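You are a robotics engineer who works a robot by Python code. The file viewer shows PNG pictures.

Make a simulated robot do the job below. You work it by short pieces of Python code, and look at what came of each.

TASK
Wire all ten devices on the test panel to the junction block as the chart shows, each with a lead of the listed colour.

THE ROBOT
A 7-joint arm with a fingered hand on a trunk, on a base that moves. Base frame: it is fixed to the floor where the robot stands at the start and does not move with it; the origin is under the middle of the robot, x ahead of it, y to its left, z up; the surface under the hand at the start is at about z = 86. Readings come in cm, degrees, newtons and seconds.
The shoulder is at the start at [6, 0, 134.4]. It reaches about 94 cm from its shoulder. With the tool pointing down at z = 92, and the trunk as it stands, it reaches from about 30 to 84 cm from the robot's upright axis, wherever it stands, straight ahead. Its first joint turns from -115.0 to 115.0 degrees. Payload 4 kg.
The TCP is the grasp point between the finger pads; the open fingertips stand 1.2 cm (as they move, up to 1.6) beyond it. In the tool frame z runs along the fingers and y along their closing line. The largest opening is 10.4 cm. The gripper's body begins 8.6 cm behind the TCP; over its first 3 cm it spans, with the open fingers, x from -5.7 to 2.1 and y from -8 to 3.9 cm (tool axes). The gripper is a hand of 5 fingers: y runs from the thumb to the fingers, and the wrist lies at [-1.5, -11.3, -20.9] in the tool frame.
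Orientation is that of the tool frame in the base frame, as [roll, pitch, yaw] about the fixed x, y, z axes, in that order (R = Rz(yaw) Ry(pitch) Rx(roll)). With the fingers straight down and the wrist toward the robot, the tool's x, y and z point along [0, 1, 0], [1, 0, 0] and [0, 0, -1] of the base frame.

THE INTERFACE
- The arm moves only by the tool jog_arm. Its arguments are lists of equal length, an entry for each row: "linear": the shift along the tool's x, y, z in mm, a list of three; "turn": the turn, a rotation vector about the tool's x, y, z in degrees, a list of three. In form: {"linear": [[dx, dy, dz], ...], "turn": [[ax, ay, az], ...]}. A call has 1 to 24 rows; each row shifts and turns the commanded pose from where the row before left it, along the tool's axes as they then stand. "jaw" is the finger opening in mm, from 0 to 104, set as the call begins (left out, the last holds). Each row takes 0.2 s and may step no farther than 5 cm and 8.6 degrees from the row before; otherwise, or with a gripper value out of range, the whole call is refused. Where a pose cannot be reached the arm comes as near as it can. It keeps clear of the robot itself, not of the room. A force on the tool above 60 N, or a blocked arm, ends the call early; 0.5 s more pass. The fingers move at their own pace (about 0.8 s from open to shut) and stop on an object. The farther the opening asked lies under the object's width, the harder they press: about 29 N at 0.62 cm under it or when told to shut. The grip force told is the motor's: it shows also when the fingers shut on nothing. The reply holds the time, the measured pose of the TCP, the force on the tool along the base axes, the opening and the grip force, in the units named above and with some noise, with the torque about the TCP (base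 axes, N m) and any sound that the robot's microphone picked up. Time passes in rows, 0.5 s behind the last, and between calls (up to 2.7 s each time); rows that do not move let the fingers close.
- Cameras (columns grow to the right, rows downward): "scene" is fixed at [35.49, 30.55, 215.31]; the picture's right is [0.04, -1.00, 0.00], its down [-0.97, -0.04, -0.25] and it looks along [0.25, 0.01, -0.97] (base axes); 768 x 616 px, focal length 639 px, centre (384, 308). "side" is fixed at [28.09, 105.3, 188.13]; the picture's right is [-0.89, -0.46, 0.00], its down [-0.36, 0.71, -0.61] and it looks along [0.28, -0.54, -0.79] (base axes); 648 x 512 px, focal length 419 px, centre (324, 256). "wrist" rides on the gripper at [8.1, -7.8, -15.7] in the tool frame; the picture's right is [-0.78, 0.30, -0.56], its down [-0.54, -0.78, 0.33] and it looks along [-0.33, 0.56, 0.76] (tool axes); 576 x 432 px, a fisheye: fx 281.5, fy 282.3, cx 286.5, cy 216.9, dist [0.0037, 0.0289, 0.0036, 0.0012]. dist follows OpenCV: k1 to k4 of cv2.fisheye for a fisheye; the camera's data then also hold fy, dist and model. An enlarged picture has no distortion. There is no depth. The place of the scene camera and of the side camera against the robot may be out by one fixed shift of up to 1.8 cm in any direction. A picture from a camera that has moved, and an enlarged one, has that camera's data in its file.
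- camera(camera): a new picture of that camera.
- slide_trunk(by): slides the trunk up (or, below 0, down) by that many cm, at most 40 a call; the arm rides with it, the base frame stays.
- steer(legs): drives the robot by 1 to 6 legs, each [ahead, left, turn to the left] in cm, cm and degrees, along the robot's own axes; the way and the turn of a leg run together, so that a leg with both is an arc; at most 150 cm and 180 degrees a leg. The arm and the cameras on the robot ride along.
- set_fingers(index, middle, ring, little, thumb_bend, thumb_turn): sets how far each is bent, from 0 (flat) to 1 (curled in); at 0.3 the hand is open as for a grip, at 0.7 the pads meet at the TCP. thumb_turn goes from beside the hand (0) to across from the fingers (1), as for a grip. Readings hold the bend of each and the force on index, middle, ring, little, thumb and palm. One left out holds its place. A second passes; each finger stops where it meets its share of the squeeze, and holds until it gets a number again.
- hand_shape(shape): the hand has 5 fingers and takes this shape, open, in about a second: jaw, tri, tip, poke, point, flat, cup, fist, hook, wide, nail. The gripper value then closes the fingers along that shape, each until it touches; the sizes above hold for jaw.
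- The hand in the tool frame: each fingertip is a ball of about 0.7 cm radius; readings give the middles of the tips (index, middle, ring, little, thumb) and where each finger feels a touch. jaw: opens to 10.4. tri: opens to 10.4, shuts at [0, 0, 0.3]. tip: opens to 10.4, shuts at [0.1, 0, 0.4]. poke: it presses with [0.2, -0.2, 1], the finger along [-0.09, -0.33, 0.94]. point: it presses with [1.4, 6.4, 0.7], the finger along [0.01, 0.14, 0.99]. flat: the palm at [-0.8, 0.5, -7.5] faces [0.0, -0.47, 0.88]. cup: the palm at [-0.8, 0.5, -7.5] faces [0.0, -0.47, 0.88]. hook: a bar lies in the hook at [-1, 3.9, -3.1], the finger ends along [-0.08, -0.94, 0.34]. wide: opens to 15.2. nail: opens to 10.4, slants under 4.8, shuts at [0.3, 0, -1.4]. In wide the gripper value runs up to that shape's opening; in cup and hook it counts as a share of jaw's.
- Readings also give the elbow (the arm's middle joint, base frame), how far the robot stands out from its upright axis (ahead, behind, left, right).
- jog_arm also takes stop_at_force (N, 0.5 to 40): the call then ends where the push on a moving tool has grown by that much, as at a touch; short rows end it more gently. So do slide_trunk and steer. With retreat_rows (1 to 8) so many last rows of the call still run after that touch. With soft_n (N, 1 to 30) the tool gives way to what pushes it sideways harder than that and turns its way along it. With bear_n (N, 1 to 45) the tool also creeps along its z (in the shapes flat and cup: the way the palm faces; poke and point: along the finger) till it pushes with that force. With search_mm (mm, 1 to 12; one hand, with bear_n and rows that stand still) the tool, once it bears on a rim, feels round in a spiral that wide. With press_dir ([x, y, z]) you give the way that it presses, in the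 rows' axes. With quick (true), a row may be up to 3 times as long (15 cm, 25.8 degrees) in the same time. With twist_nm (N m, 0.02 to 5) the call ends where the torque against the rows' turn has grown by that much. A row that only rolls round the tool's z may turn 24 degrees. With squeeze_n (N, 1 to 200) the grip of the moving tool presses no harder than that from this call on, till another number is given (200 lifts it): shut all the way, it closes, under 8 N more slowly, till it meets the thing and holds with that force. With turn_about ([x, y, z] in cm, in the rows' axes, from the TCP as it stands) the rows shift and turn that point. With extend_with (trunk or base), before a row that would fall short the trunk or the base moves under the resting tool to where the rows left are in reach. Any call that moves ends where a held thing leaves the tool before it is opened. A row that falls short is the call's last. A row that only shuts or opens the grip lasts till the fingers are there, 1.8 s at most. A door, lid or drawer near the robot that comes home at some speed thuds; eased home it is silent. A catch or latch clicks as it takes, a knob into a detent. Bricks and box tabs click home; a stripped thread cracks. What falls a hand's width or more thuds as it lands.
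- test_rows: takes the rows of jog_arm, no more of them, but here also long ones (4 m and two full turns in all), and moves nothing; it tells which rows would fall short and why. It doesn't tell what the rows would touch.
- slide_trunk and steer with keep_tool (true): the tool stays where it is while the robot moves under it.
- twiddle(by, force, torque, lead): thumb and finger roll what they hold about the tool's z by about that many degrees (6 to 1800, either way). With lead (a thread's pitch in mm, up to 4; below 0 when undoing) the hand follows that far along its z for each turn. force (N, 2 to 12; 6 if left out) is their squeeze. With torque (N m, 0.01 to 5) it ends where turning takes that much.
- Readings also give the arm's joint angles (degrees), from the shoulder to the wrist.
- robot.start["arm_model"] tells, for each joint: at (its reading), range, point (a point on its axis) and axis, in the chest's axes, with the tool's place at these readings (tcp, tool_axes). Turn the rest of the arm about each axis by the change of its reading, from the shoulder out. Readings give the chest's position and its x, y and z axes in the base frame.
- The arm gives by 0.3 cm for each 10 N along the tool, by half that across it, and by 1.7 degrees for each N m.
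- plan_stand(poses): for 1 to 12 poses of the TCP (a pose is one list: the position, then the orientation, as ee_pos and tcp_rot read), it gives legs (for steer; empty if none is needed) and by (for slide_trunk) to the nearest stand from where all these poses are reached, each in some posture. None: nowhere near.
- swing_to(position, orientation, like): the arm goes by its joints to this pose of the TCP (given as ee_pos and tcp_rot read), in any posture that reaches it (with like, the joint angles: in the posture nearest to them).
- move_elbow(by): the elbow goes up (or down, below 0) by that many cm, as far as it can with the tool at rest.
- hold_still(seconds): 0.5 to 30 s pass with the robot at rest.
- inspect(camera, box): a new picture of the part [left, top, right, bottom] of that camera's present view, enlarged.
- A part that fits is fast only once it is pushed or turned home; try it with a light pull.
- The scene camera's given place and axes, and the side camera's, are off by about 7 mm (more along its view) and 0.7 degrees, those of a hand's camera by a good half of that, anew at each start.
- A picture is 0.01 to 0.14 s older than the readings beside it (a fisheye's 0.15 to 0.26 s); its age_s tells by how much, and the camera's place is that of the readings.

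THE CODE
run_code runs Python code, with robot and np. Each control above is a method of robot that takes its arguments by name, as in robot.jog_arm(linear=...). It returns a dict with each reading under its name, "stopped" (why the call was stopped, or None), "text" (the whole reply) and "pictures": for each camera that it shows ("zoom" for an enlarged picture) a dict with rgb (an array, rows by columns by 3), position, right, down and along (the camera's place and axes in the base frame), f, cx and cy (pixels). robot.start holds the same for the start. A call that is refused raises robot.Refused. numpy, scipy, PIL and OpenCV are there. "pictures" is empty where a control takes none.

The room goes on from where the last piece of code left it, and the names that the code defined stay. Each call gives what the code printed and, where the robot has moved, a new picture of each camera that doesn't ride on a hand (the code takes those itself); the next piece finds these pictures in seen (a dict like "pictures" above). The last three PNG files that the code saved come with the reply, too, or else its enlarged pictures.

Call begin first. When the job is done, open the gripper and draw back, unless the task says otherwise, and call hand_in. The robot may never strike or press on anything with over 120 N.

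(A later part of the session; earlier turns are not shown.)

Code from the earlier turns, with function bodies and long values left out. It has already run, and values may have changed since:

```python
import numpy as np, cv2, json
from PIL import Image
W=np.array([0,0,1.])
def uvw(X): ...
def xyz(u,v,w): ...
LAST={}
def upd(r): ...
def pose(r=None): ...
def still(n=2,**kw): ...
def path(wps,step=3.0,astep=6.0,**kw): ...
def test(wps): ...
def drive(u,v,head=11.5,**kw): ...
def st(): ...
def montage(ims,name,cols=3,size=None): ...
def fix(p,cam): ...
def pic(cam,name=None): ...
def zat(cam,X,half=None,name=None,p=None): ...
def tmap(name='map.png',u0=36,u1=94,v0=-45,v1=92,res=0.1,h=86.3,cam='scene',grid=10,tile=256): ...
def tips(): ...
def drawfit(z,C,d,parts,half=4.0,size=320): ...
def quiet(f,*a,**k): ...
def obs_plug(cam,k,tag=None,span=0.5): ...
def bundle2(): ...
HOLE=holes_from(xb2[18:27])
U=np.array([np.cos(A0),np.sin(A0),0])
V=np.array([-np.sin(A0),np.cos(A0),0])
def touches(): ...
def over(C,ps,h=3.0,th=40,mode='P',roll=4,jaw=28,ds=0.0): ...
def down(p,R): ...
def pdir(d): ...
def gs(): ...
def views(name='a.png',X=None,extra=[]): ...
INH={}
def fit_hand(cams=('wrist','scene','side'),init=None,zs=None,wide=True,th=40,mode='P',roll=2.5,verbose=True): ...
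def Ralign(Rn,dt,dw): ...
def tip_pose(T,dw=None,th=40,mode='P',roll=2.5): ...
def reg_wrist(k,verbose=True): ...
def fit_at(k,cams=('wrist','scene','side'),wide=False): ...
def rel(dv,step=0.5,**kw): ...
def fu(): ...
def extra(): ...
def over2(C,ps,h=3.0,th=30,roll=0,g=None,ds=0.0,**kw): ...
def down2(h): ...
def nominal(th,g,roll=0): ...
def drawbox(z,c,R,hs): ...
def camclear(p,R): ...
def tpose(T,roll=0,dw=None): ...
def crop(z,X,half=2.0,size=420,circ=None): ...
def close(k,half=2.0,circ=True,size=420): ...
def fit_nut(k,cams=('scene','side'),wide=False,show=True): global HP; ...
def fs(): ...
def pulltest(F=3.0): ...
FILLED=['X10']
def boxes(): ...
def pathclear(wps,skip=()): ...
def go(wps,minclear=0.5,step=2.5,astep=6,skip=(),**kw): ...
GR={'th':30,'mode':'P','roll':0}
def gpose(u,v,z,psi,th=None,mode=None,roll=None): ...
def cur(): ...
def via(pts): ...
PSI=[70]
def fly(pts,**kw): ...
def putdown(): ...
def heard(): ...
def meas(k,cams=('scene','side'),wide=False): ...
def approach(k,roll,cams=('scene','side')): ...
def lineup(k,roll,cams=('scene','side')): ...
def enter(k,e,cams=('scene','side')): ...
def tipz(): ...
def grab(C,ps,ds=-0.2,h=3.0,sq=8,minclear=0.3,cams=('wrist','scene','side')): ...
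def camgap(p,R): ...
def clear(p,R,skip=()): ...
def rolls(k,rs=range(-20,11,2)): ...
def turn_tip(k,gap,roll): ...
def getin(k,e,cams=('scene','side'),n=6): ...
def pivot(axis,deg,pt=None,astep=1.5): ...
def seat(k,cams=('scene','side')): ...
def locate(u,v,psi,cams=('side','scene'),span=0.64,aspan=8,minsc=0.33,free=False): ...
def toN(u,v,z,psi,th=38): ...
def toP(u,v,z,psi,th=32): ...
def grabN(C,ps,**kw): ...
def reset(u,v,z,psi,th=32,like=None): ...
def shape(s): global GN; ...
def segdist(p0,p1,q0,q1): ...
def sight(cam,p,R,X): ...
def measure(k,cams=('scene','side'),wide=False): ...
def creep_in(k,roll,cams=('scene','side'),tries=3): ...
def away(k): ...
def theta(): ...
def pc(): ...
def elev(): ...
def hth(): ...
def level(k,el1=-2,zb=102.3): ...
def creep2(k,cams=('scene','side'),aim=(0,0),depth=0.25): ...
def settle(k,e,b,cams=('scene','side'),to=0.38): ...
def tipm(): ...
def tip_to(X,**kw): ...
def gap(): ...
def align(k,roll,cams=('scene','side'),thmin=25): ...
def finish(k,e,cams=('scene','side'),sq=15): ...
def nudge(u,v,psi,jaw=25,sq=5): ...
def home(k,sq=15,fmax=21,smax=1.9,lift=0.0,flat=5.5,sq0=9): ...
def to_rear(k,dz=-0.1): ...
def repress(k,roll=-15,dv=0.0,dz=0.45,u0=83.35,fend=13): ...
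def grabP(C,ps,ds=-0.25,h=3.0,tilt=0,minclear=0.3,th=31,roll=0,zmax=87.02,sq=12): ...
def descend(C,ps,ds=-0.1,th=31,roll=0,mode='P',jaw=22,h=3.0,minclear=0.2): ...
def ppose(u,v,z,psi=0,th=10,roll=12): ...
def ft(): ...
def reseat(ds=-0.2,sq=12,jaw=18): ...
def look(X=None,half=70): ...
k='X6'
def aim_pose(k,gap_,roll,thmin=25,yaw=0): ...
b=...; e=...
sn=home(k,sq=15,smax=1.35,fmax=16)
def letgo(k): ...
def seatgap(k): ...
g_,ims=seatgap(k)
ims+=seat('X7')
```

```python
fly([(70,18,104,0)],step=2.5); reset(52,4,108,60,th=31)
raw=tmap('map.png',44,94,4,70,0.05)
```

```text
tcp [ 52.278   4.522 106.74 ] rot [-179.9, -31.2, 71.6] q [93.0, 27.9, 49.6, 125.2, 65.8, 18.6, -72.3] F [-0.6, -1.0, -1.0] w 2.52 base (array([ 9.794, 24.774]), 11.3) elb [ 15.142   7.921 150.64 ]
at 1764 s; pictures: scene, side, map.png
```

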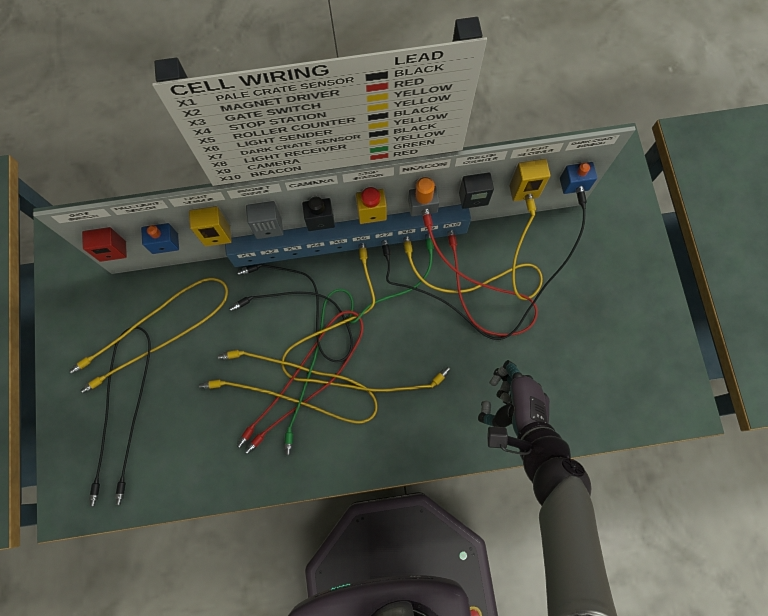

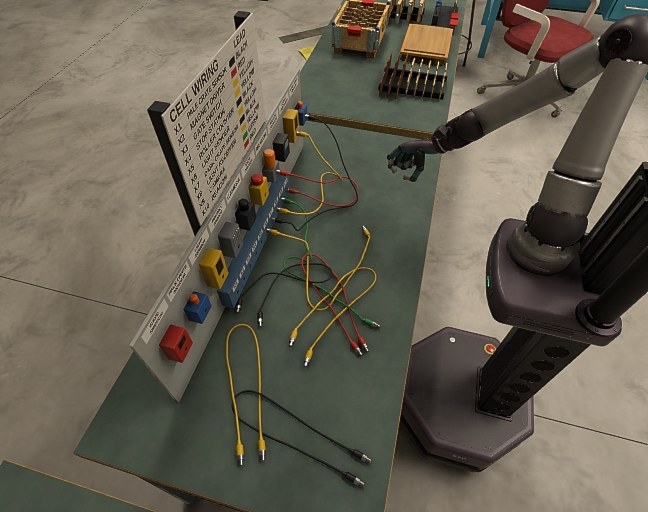

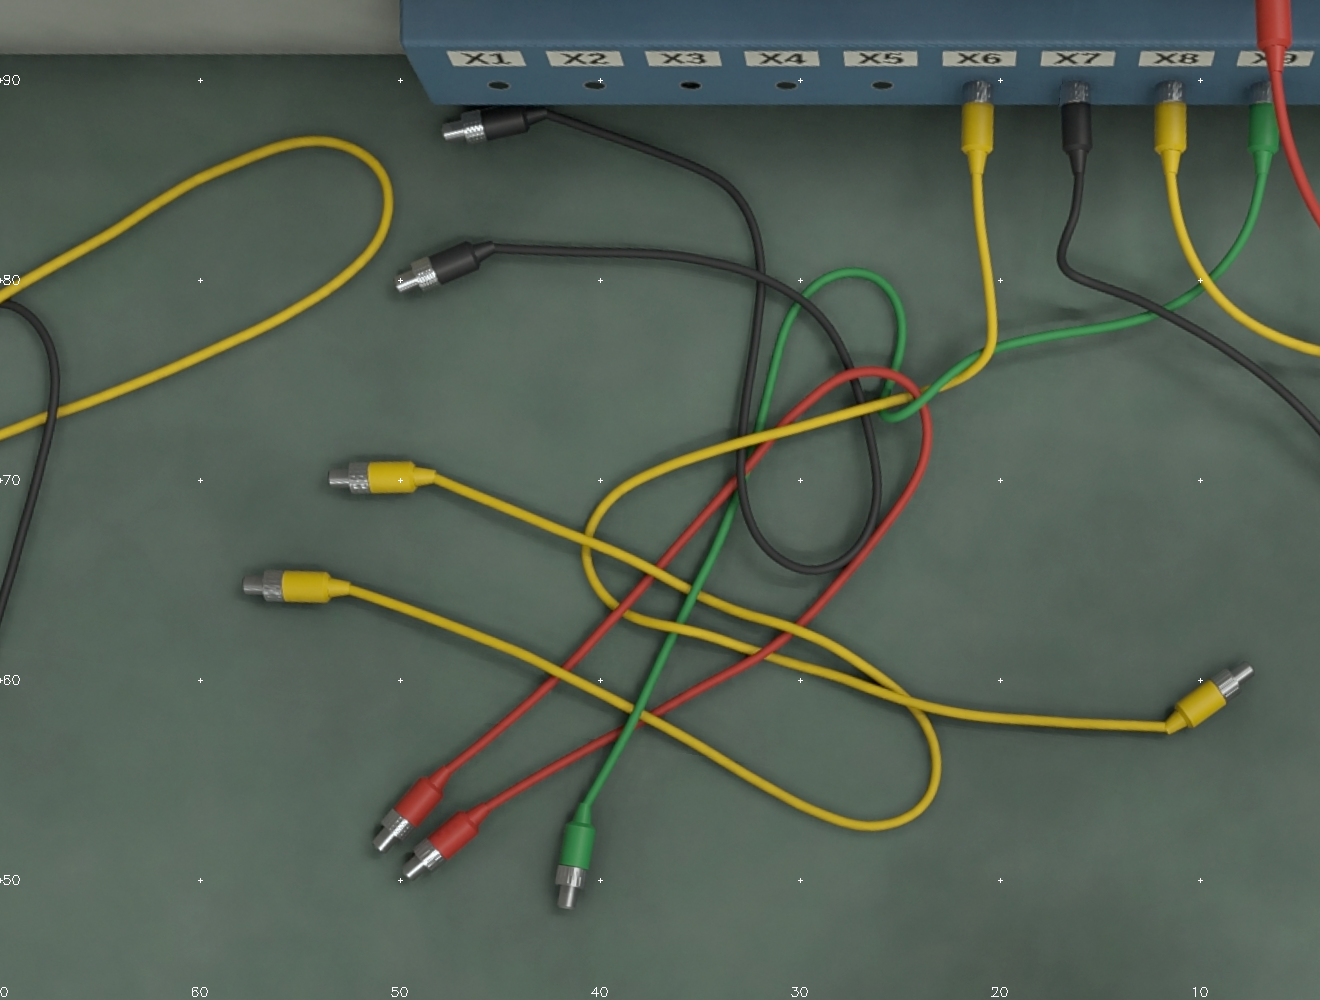

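```python
C,ps,ims0=locate(80.8,47.3,112)
c=uvw(C); still(3,jaw=24)
print(clear(*gpose(c[0],c[1],86.8,ps)))
fly([(62,25,106,80),(76,46,100,ps),(c[0],c[1],96,ps)],step=2.5); st()
ims=grabP(C,ps,ds=-0.25)
montage(ims0+ims,'a.png',5)
```

```text
plug [80.778 47.176 86.65 ] psi 112.4 el 0.0 score 0.50
(0.5, 'li2', 'block')
tcp [80.521 47.805 94.52 ] rot [-179.5, -30.5, 124.1] q [-0.8, 66.2, 14.0, 63.8, 50.5, 30.7, -49.4] F [0.3, -0.5, 0.1] w 2.46 base (array([ 9.792, 24.764]), 11.3) elb [ 47.75  24.33 133.76]
Traceback (most recent call last):
  File "code164", line 5, in <module>
    ims=grabP(C,ps,ds=-0.25)
  File "code139", line 7, in grabP
    fly([(c[0],c[1],87+h,ps)],minclear=minclear,step=1.5)
    ~~~^^^^^^^^^^^^^^^^^^^^^^^^^^^^^^^^^^^^^^^^^^^^^^^^^^
  File "code45", line 55, in fly
    r=go(via(pts),**kw); PSI[0]=pts[-1][3]; return r
  File "code45", line 31, in go
    if c[0]<minclear: raise RuntimeError(f'path too close {c}')
                      ^^^^^^^^^^^^^^^^^^^^^^^^^^^^^^^^^^^^^^^^^
RuntimeError: path too close (0.2, 'li2', 'block')
at 1772 s; pictures: scene, side, 3176_zoom.png, 3177_zoom.png
```

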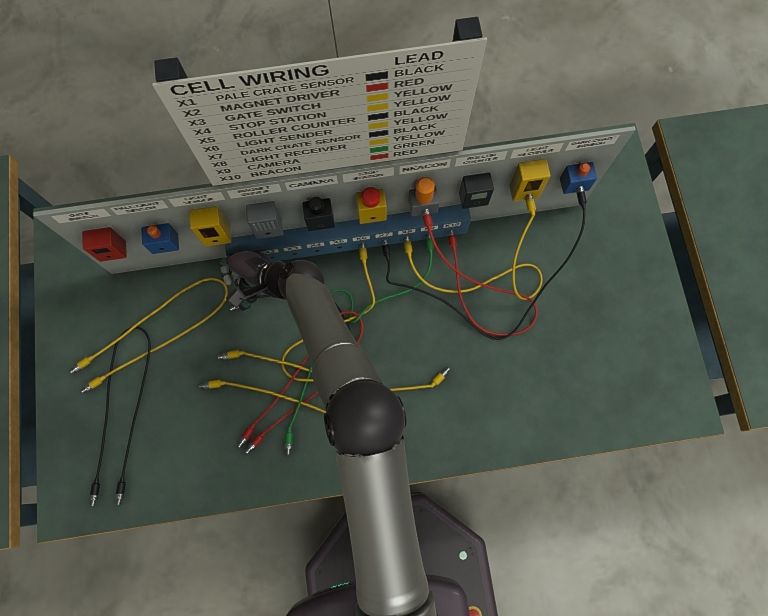

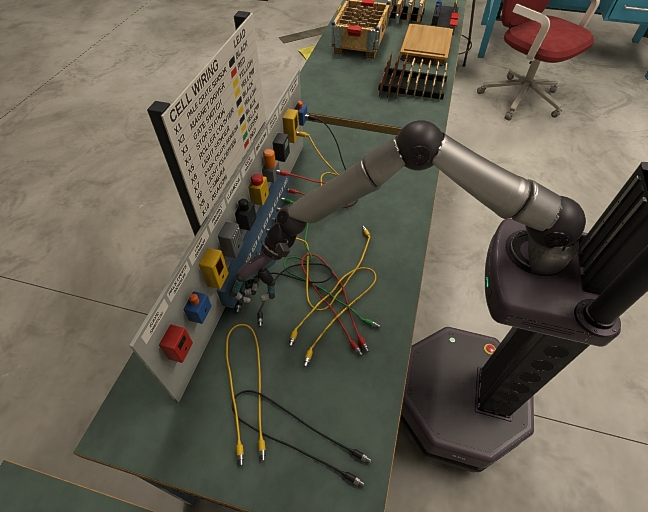

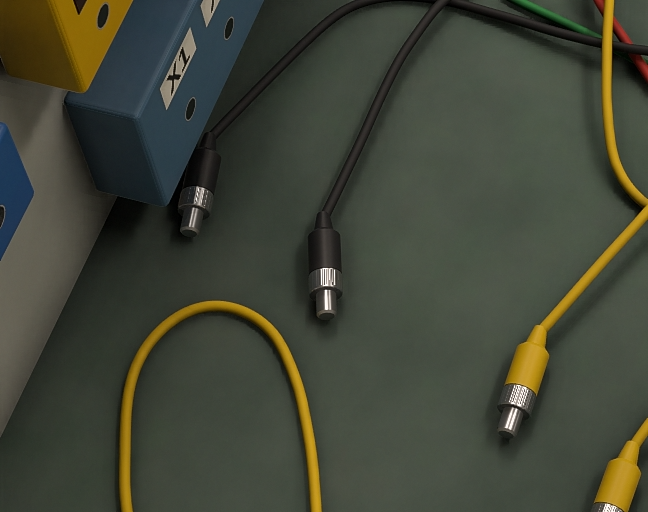

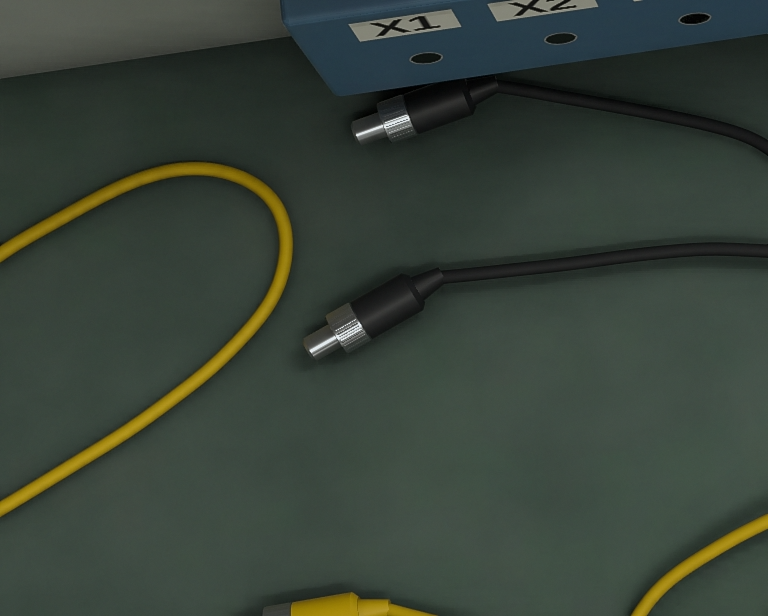

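```python
print(clear(*gpose(c[0],c[1],90,108,th=30)))
ims=grabP(C,108,ds=-0.25,th=30)
montage(ims,'a.png',5)
```

```text
(0.7, 'li2', 'block')
pressed z 86.71 86.92 [0.5, 0.0, 0.0, 0.0, 2.7, 0.0] 1 off [ 0.37 -0.34]
closed z 86.82 86.82 gap 2.45 [7.8, 0.0, 0.0, 0.1, 8.6, 0.0]
lifted gap 2.48 [6.8, 0.0, 0.0, 0.0, 6.7, 0.0] [ 0.4 -0.  -0.3]
plug axis above tips -0.11 psi 112.4 el -3.1 [0.58, 0.57, 0.53] theta 33.2
at 1781 s; pictures: scene, side, a.png
```

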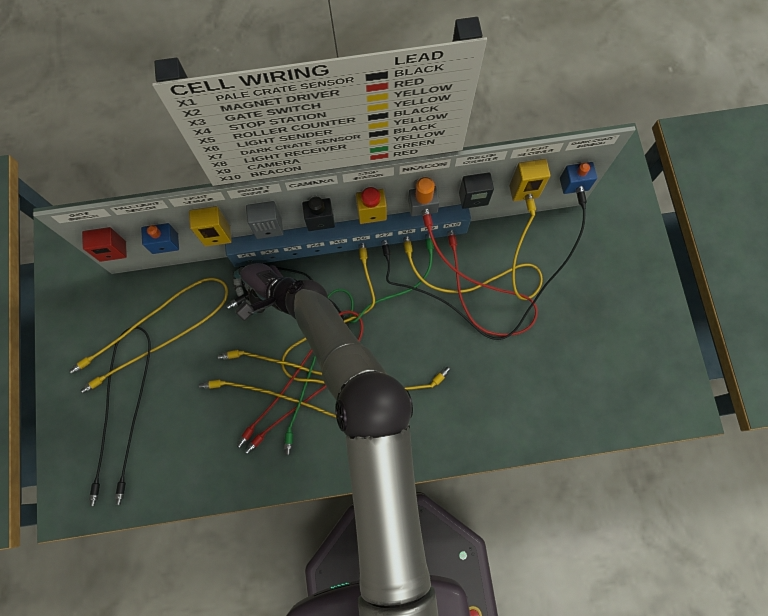

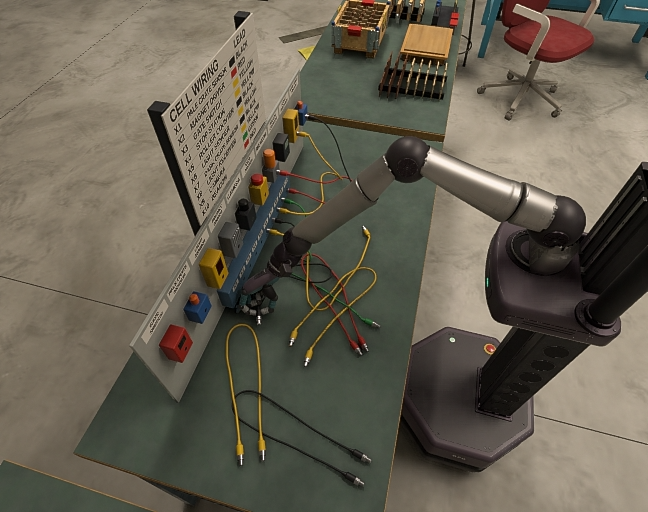

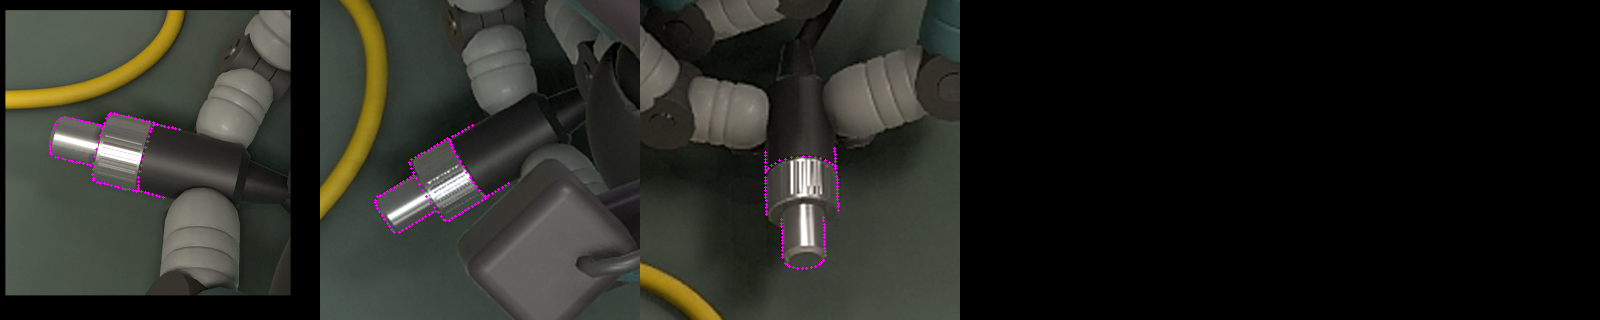

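```python
still(3,jaw=0,squeeze_n=16)
def rep(): print(cur()[0].round(1),fu().round(1),LAST['finger forces'][0],LAST['finger forces'][4],round(gap(),2))
fly([(78,45,93,95),(76,38,101,60),(75,28,104,25)],step=1.0); still(2); rep()
drive(10,10,keep_tool=True)
fly([(74,16,102,5)],step=1.0); still(2); rep()
fly([(74,7,101,0)],step=0.8); still(2); rep()
ims=fit_hand(init=(INH['c'],INH['d'])); print(theta())
a=zat('side',xyz(75,22,90),half=80)['rgb']
montage(ims,'a.png',3); Image.fromarray(a).save('b.png')
```

```text
[ 74.9  27.8 104. ] [ 0.1 -0.   0.2] 7.5 7.5 2.48
[ 74.1  15.8 102. ] [ 0.2  0.2 -0.2] 7.4 7.5 2.46
[ 74.    7.2 101. ] [ 0.1  0.3 -0.4] 7.2 7.6 2.46
in hand c [ 0.723 -0.112 -0.852] d [ 0.873 -0.071  0.482] tip [ 77.903   7.516 100.831] psi 4.1 el 0.8 [0.47, 0.45, 0.63]
28.927072477436912
at 1799 s; pictures: scene, side, a.png, b.png
```

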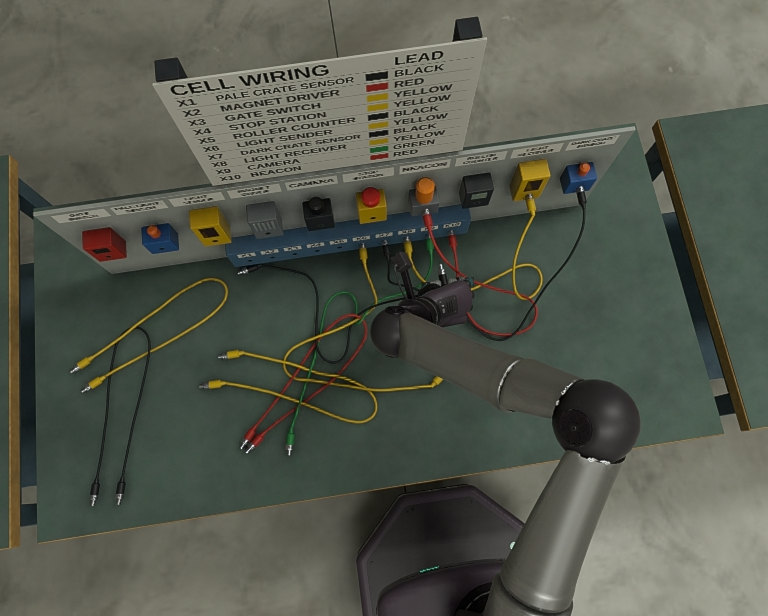

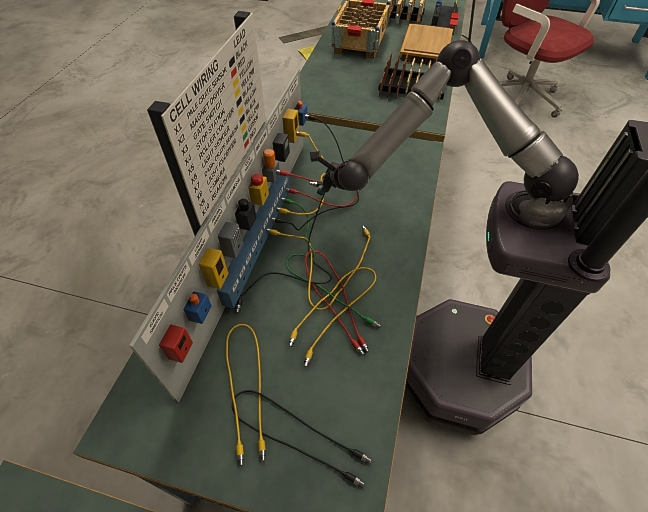

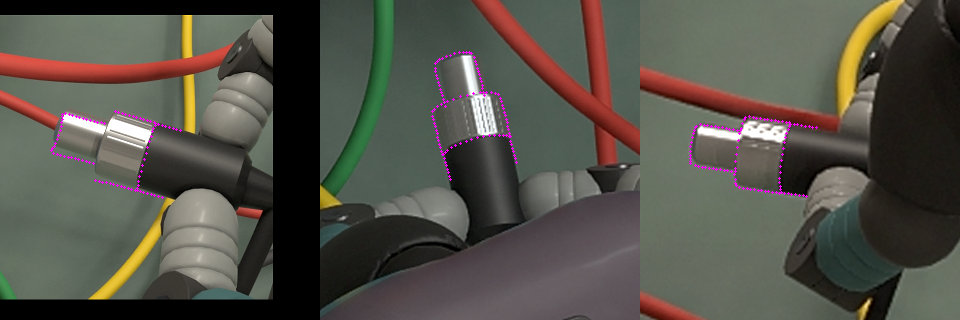

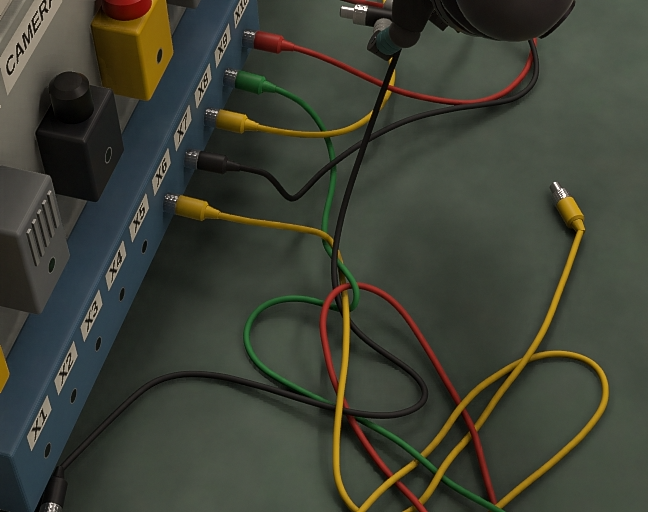

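```python
fly([(75,2,105,0)],step=0.6); still(2); rep()
drive(10,1,keep_tool=True)
fly([(77,-3,105,0)],step=0.6); still(2); rep()
if np.linalg.norm(fu())<2.5:
    fly([(80,-6.5,105,0)],step=0.5); still(2); rep()
fly([(79,-1,104,0)],step=0.6); still(2); rep()
k='ROLLER'
ims=fit_hand(init=(INH['c'],INH['d'])); print(theta()); st()
a=zat('side',xyz(75,22,90),half=80)['rgb']
montage(ims,'a.png',3); Image.fromarray(a).save('b.png')
```

```text
[ 74.7   1.9 105. ] [-0.1  0.3 -0.4] 7.2 7.3 2.46
[ 76.9  -3.  105.3] [ 0.2  0.6 -0.5] 6.9 7.6 2.46
[ 80.   -6.6 104.6] [-0.1  0.9 -0.8] 13.7 14.8 2.45
[ 79.1  -1.1 104.1] [ 0.  -0.5 -0.1] 8.6 8.6 2.45
in hand c [ 0.758 -0.317 -1.067] d [0.837 0.029 0.547] tip [ 82.937  -0.856 103.93 ] psi -1.5 el -3.2 [0.5, 0.53, 0.62]
33.15507612191344
tcp [ 79.641  -1.081 102.8  ] rot [-179.7, -30.0, 11.7] q [20.5, 60.5, 52.1, 83.0, 81.5, -76.0, -20.1] F [0.0, -0.2, -1.1] w 0.84 base (array([10.02 ,  0.785]), 10.9) elb [ 44.523  -9.921 136.79 ]
at 1815 s; pictures: scene, side, a.png, b.png
```

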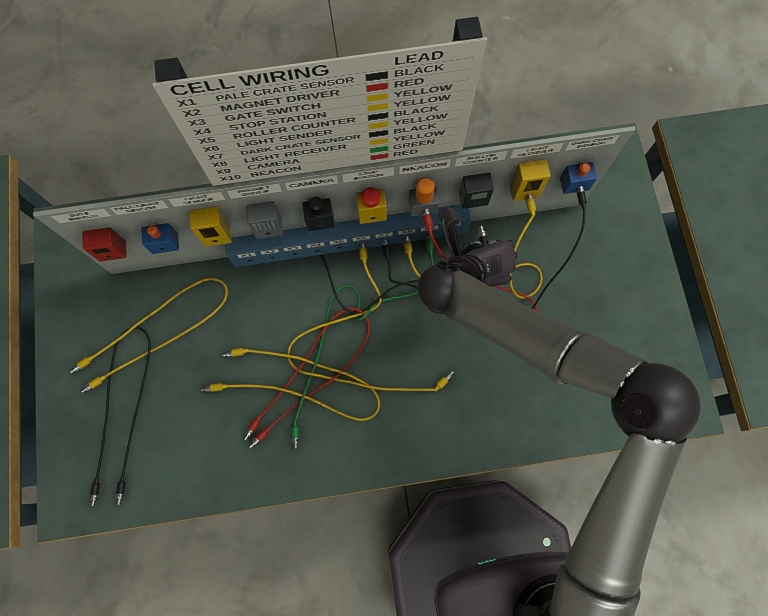

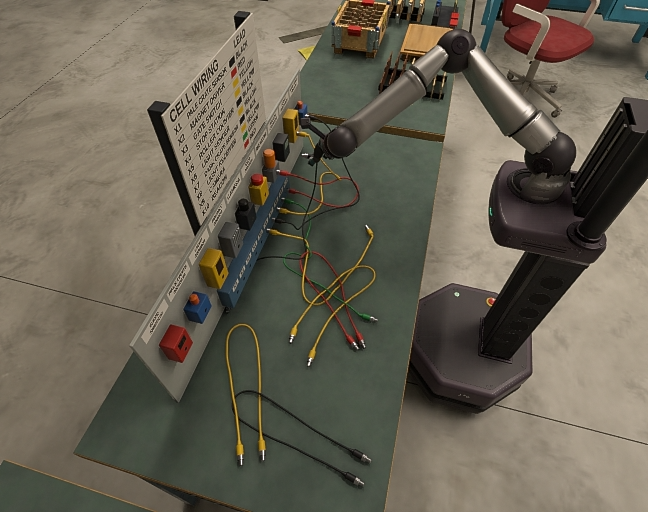

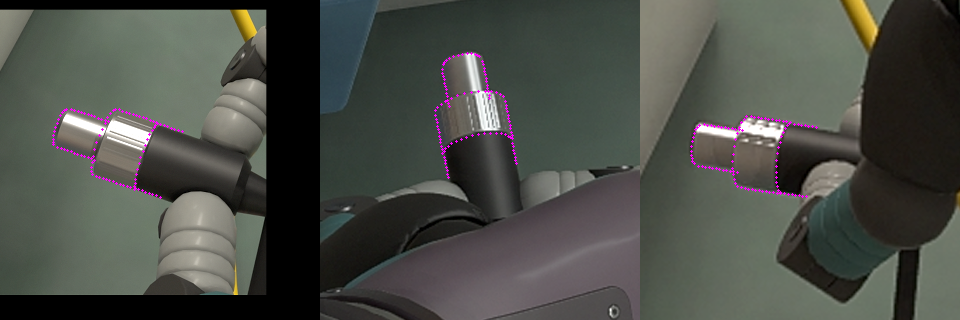

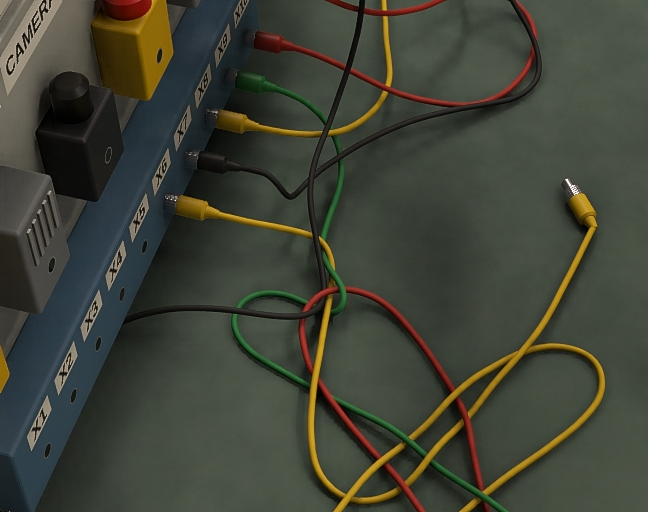

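```python
still(3,jaw=0,squeeze_n=13)
ims=align(k,-8)
e,b,f,ims=creep2(k,aim=(0,-0.08))
montage(ims+close(k,size=320),'a.png',5)
```

```text
final (1.5, 'inT', 'ROLLER')
  tip-hole [-2.35  0.15 -0.12] dir 1.8 -0.6 [0.53, 0.54]
  theta 33.6 gap 2.45 [-0.4 -0.1 -0.6]
  tip-hole [-1.49  0.02 -0.04] dir 0.6 0.9 [0.49, 0.67]
  theta 32.8 hand 34.0
  tip-hole [-1.5   0.02 -0.04] dir 0.5 0.8 [0.49, 0.66]
  tip-hole [-0.93  0.03 -0.02] dir -0.0 -0.0 [0.65, 0.68]
  tip-hole [-0.63  0.03 -0.09] dir -0.3 -0.2 [0.69, 0.67]
  tip-hole [-0.33  0.06 -0.15] dir 2.3 -0.7 [0.71, 0.64]
  tip-hole [-0.13  0.01 -0.16] dir 2.5 -1.5 [0.68, 0.66]
  tip-hole [-0.12  0.01 -0.01] dir 2.8 -0.4 [0.7, 0.66]
 F [-1.9 -0.4 -0.3] tip-hole [ 0.182 -0.067 -0.206] body [-0.105  0.048] dir 0.7 -4.6 -4.6 [0.8, 0.72]
at 1830 s; pictures: scene, side, a.png
```

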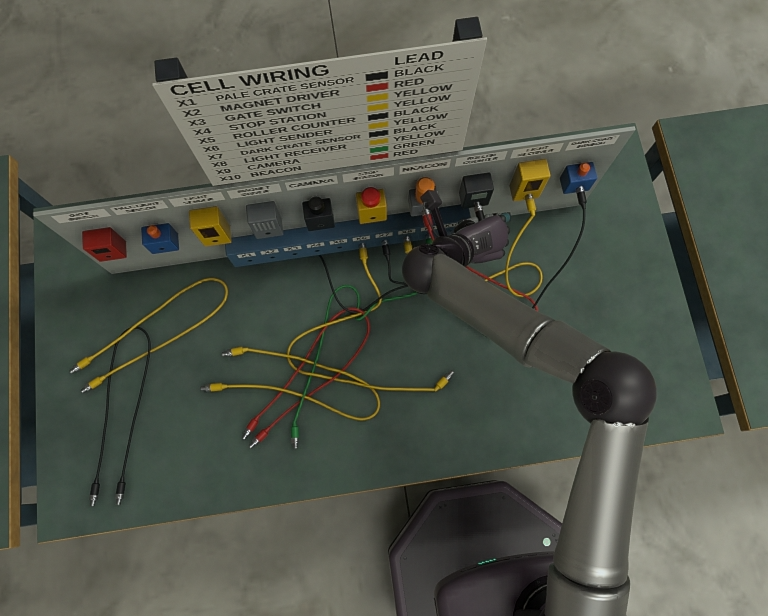

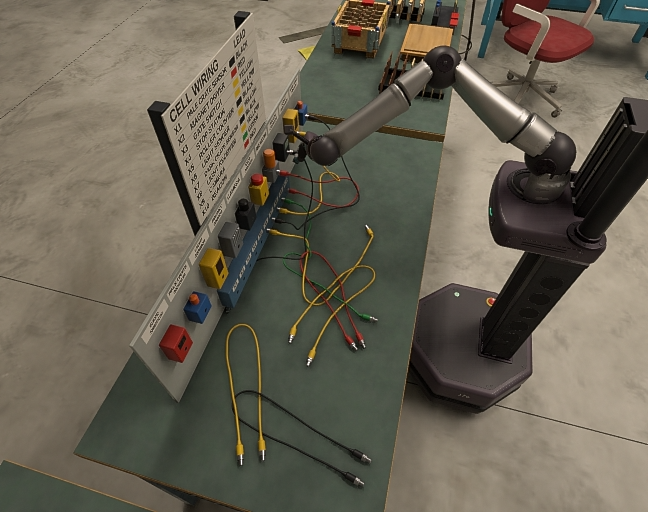

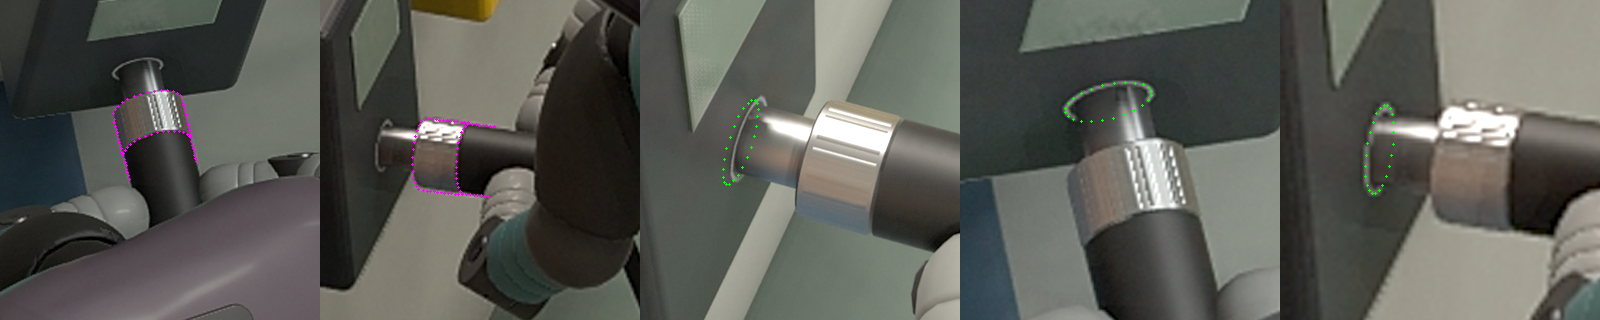

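```python
rel(V*0.08); sn=finish(k,e)
```

```text
F [-3.7 -0.9 -0.4] tip-hole [ 0.231 -0.092 -0.228] body [-0.06  0.13] dir -0.6 -6.5 -6.5 [0.81, 0.74]
 F [-4.1 -0.6  0.1] tip-hole [ 0.435 -0.042 -0.173] body [-0.075  0.101] dir 0.6 -4.9 -4.9 [0.84, 0.71]
   ['heard: snap'] at 0.75
  push -6.0/-0.5/-0.3(2.43) -6.8/-0.3/-0.2(2.43) -9.9/-0.6/-0.2(2.38) -11.9/-0.6/0.0(2.34) -9.8/0.1/-0.1(2.36)
F [-9.84   0.128 -0.15 ] ff 14.8 15.4 0.0 shear 0.04 0.21 tcp [ 85.607  -1.567 102.9  ] []
snap True
  seat ROLLER gap 0.10 score 0.39
at 1842 s; pictures: scene, side, a.png
```

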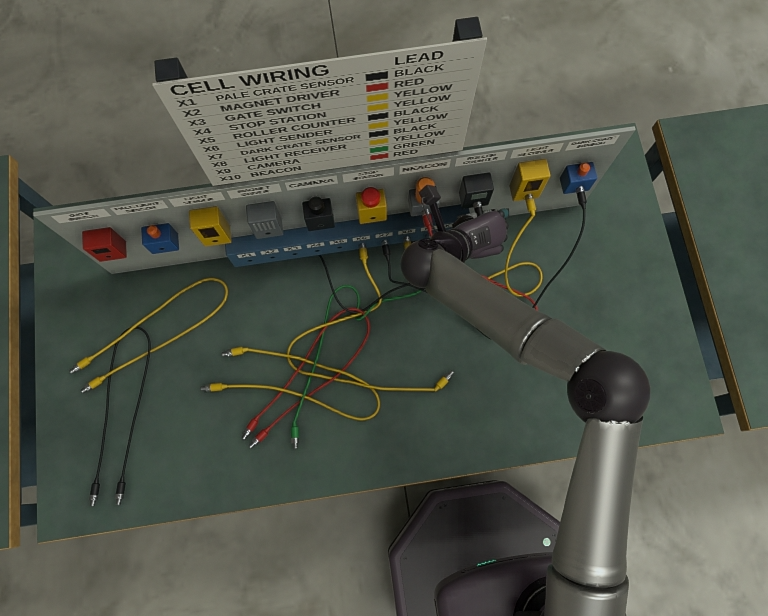

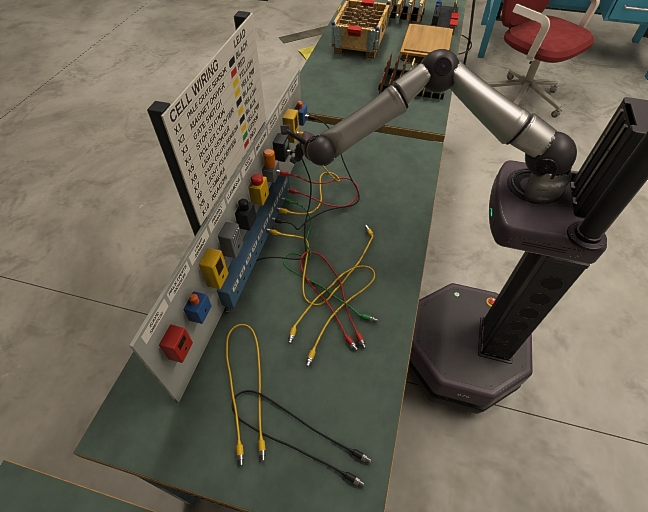

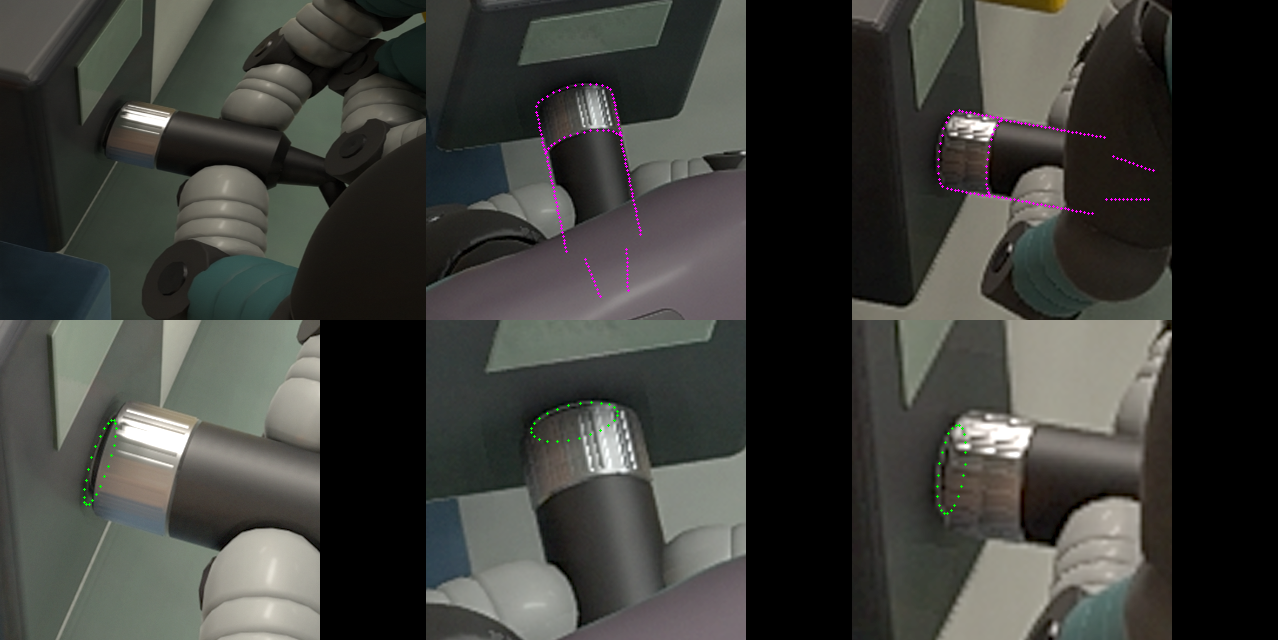

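```python
letgo(k)
g_,ims=seatgap(k)
if g_>0.09: ims=repress(k,roll=-3,u0=83.4)
seat('BEACON')
fly([(66,2,112,0)],step=2.5); drive(10,30)
reset(60,24,104,0,th=31)
toP(68,26,95,0,th=58); still(3)
w=pic('wrist'); z=zat('wrist',xyz(89,33,87),half=130,p=w)
montage([w['rgb'],z['rgb']],'a.png',2); print(uvw(w['position']))
```

```text
last push -11.9
  pull 2.5 []
  slid [ 0.  -0.2 -0.3] [2.8, 0.0, 0.0, 0.0, 2.7, 0.1]
  open [0.1, 0.0, 0.0, 0.0, 0.1, 0.0]
  seat ROLLER gap -0.00 score 0.63
  seat BEACON gap 0.10 score 0.34
tcp [ 60.583  23.958 102.67 ] rot [180.0, -30.9, 11.9] q [49.6, 63.6, 75.3, 124.0, 67.5, -92.8, -4.6] F [0.8, 0.1, -0.4] w 2.72 base (array([ 9.925, 30.559]), 11.4) elb [ 36.1     6.541 135.01 ]
[ 60.536  33.68  108.93 ]
at 1866 s; pictures: scene, side, a.png
```

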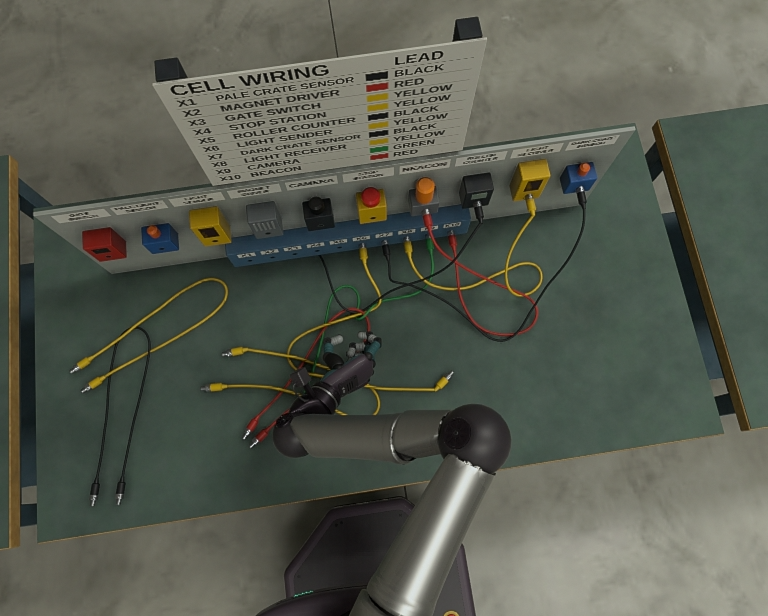

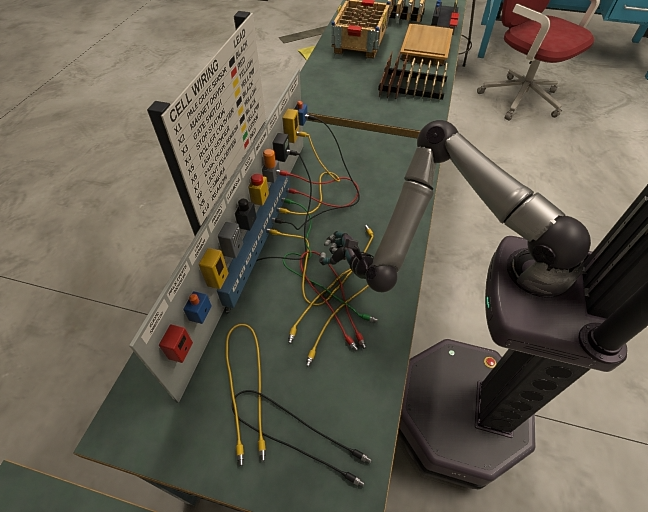

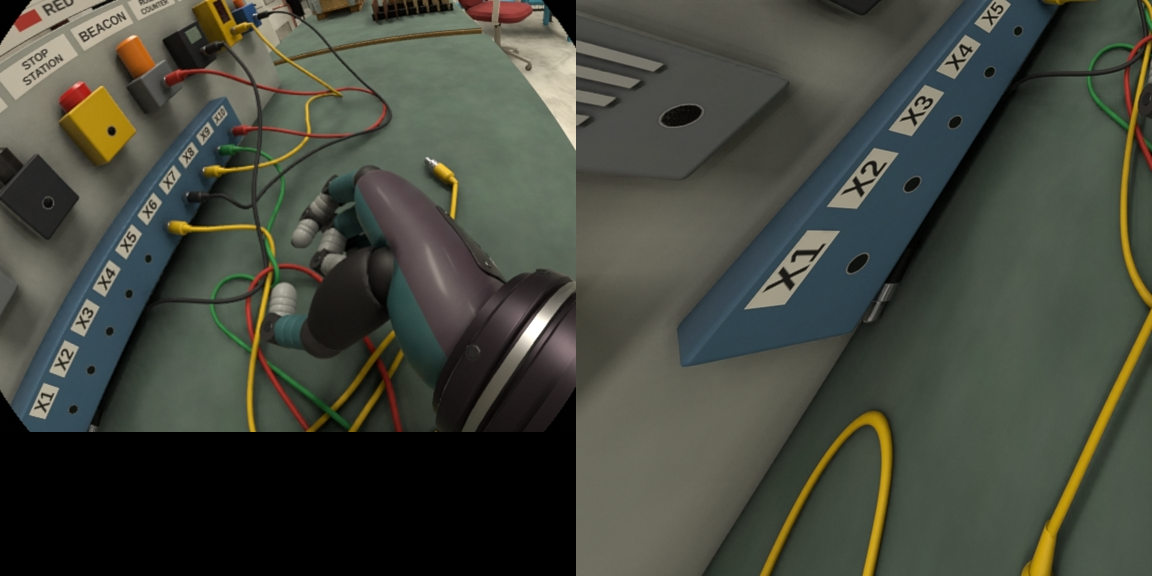

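```python
toP(58,14,104,20,th=31)
upd(robot.hand_shape(shape='point')); PT=np.array(LAST['fingertips'][0])
raw=tmap('map.png',62,94,14,60,0.04)
for th in (20,26,32): print(th,[camgap(*ppose(u,v,86.8,th=th,roll=8)) for u,v in ((85,28),(84,33),(82,38))])
```

```text
20 [(-0.17, 'MAGNET'), (0.9, 'LSEND'), (2.83, 'LSEND')]
26 [(1.75, 'MAGNET'), (2.83, 'LSEND'), (4.75, 'LSEND')]
32 [(3.57, 'MAGNET'), (4.72, 'LSEND'), (6.57, 'LSEND')]
at 1869 s; pictures: scene, side, map.png
```

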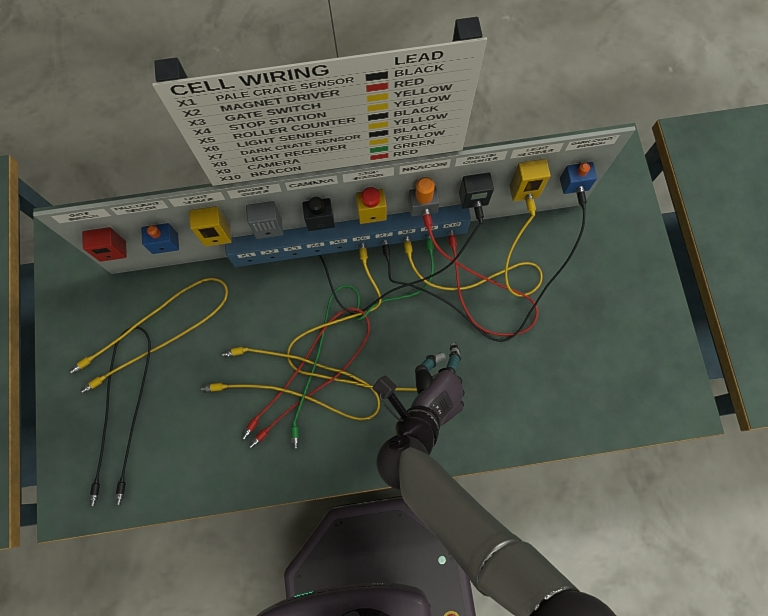

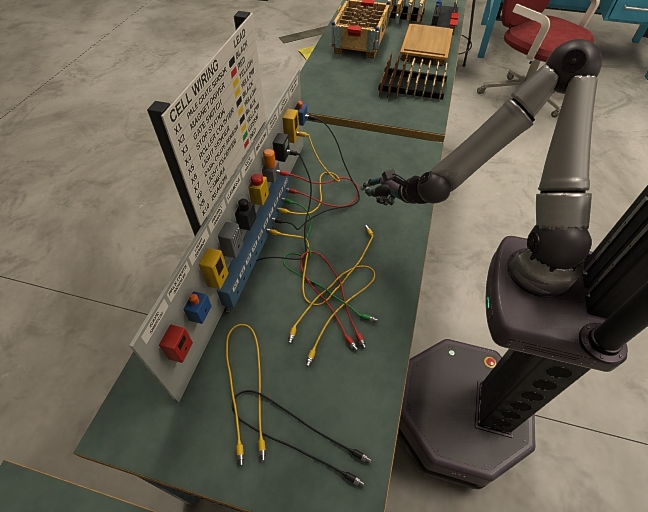

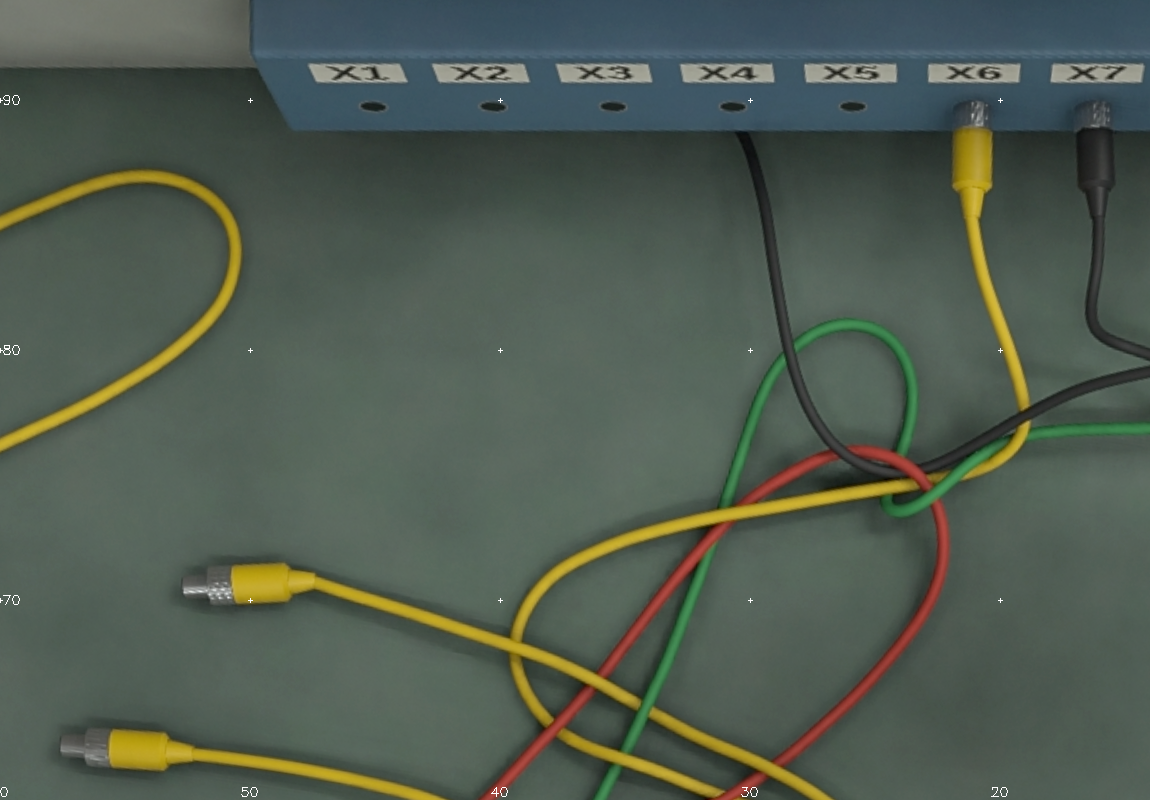

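```python
kw=dict(th=24,roll=8)
W1=[ppose(76,27.3,100,**kw),ppose(84,27.3,94,**kw)]
print(test(W1+[ppose(84.3,27.3,86.8,**kw),ppose(77,46,86.8,**kw)])[:60])
path(W1,2,5); print(tips().round(1))
d=np.array([84.3,27.3,87.2])-ft(); r=rel(U*d[0]+V*d[1]+W*d[2],step=0.6,stop_at_force=3)
if not r['stopped']:
    rel(-W*0.45,step=0.12,stop_at_force=1.5); still(2); print(ft(),fu().round(1))
    for P_ in ((83,33),(80,39),(77.5,44)):
        d=np.array([*P_,86.78])-ft(); r=rel(U*d[0]+V*d[1]+W*d[2],step=0.5,stop_at_force=4); still(2); print(ft().round(1),fu().round(1))
        if r['stopped']: break
s=zat('side',xyz(82,38,87),half=70)['rgb']; w=pic('wrist')['rgb']
montage([s,w],'a.png',2)
```

```text
every row is in reach
fingertips at the last pose, as now be
[[83.8 27.8 93.9]
 [79.3 34.1 99.1]
 [77.7 34.4 99. ]
 [76.4 34.4 98.9]
 [83.  30.5 97. ]]
[84.312 27.38  86.779] [ 0.2  0.  -0.2]
[82.9 32.9 86.7] [-0.8 -0.9  1.1]
[80.  38.7 86.8] [-0.5 -2.   0.6]
STOPPED: stopped in row 10: the force on the tool changed by as much as was ask
[78.7 42.1 86.8] [ 0.1 -3.3  1.1]
at 1889 s; pictures: scene, side, a.png
```

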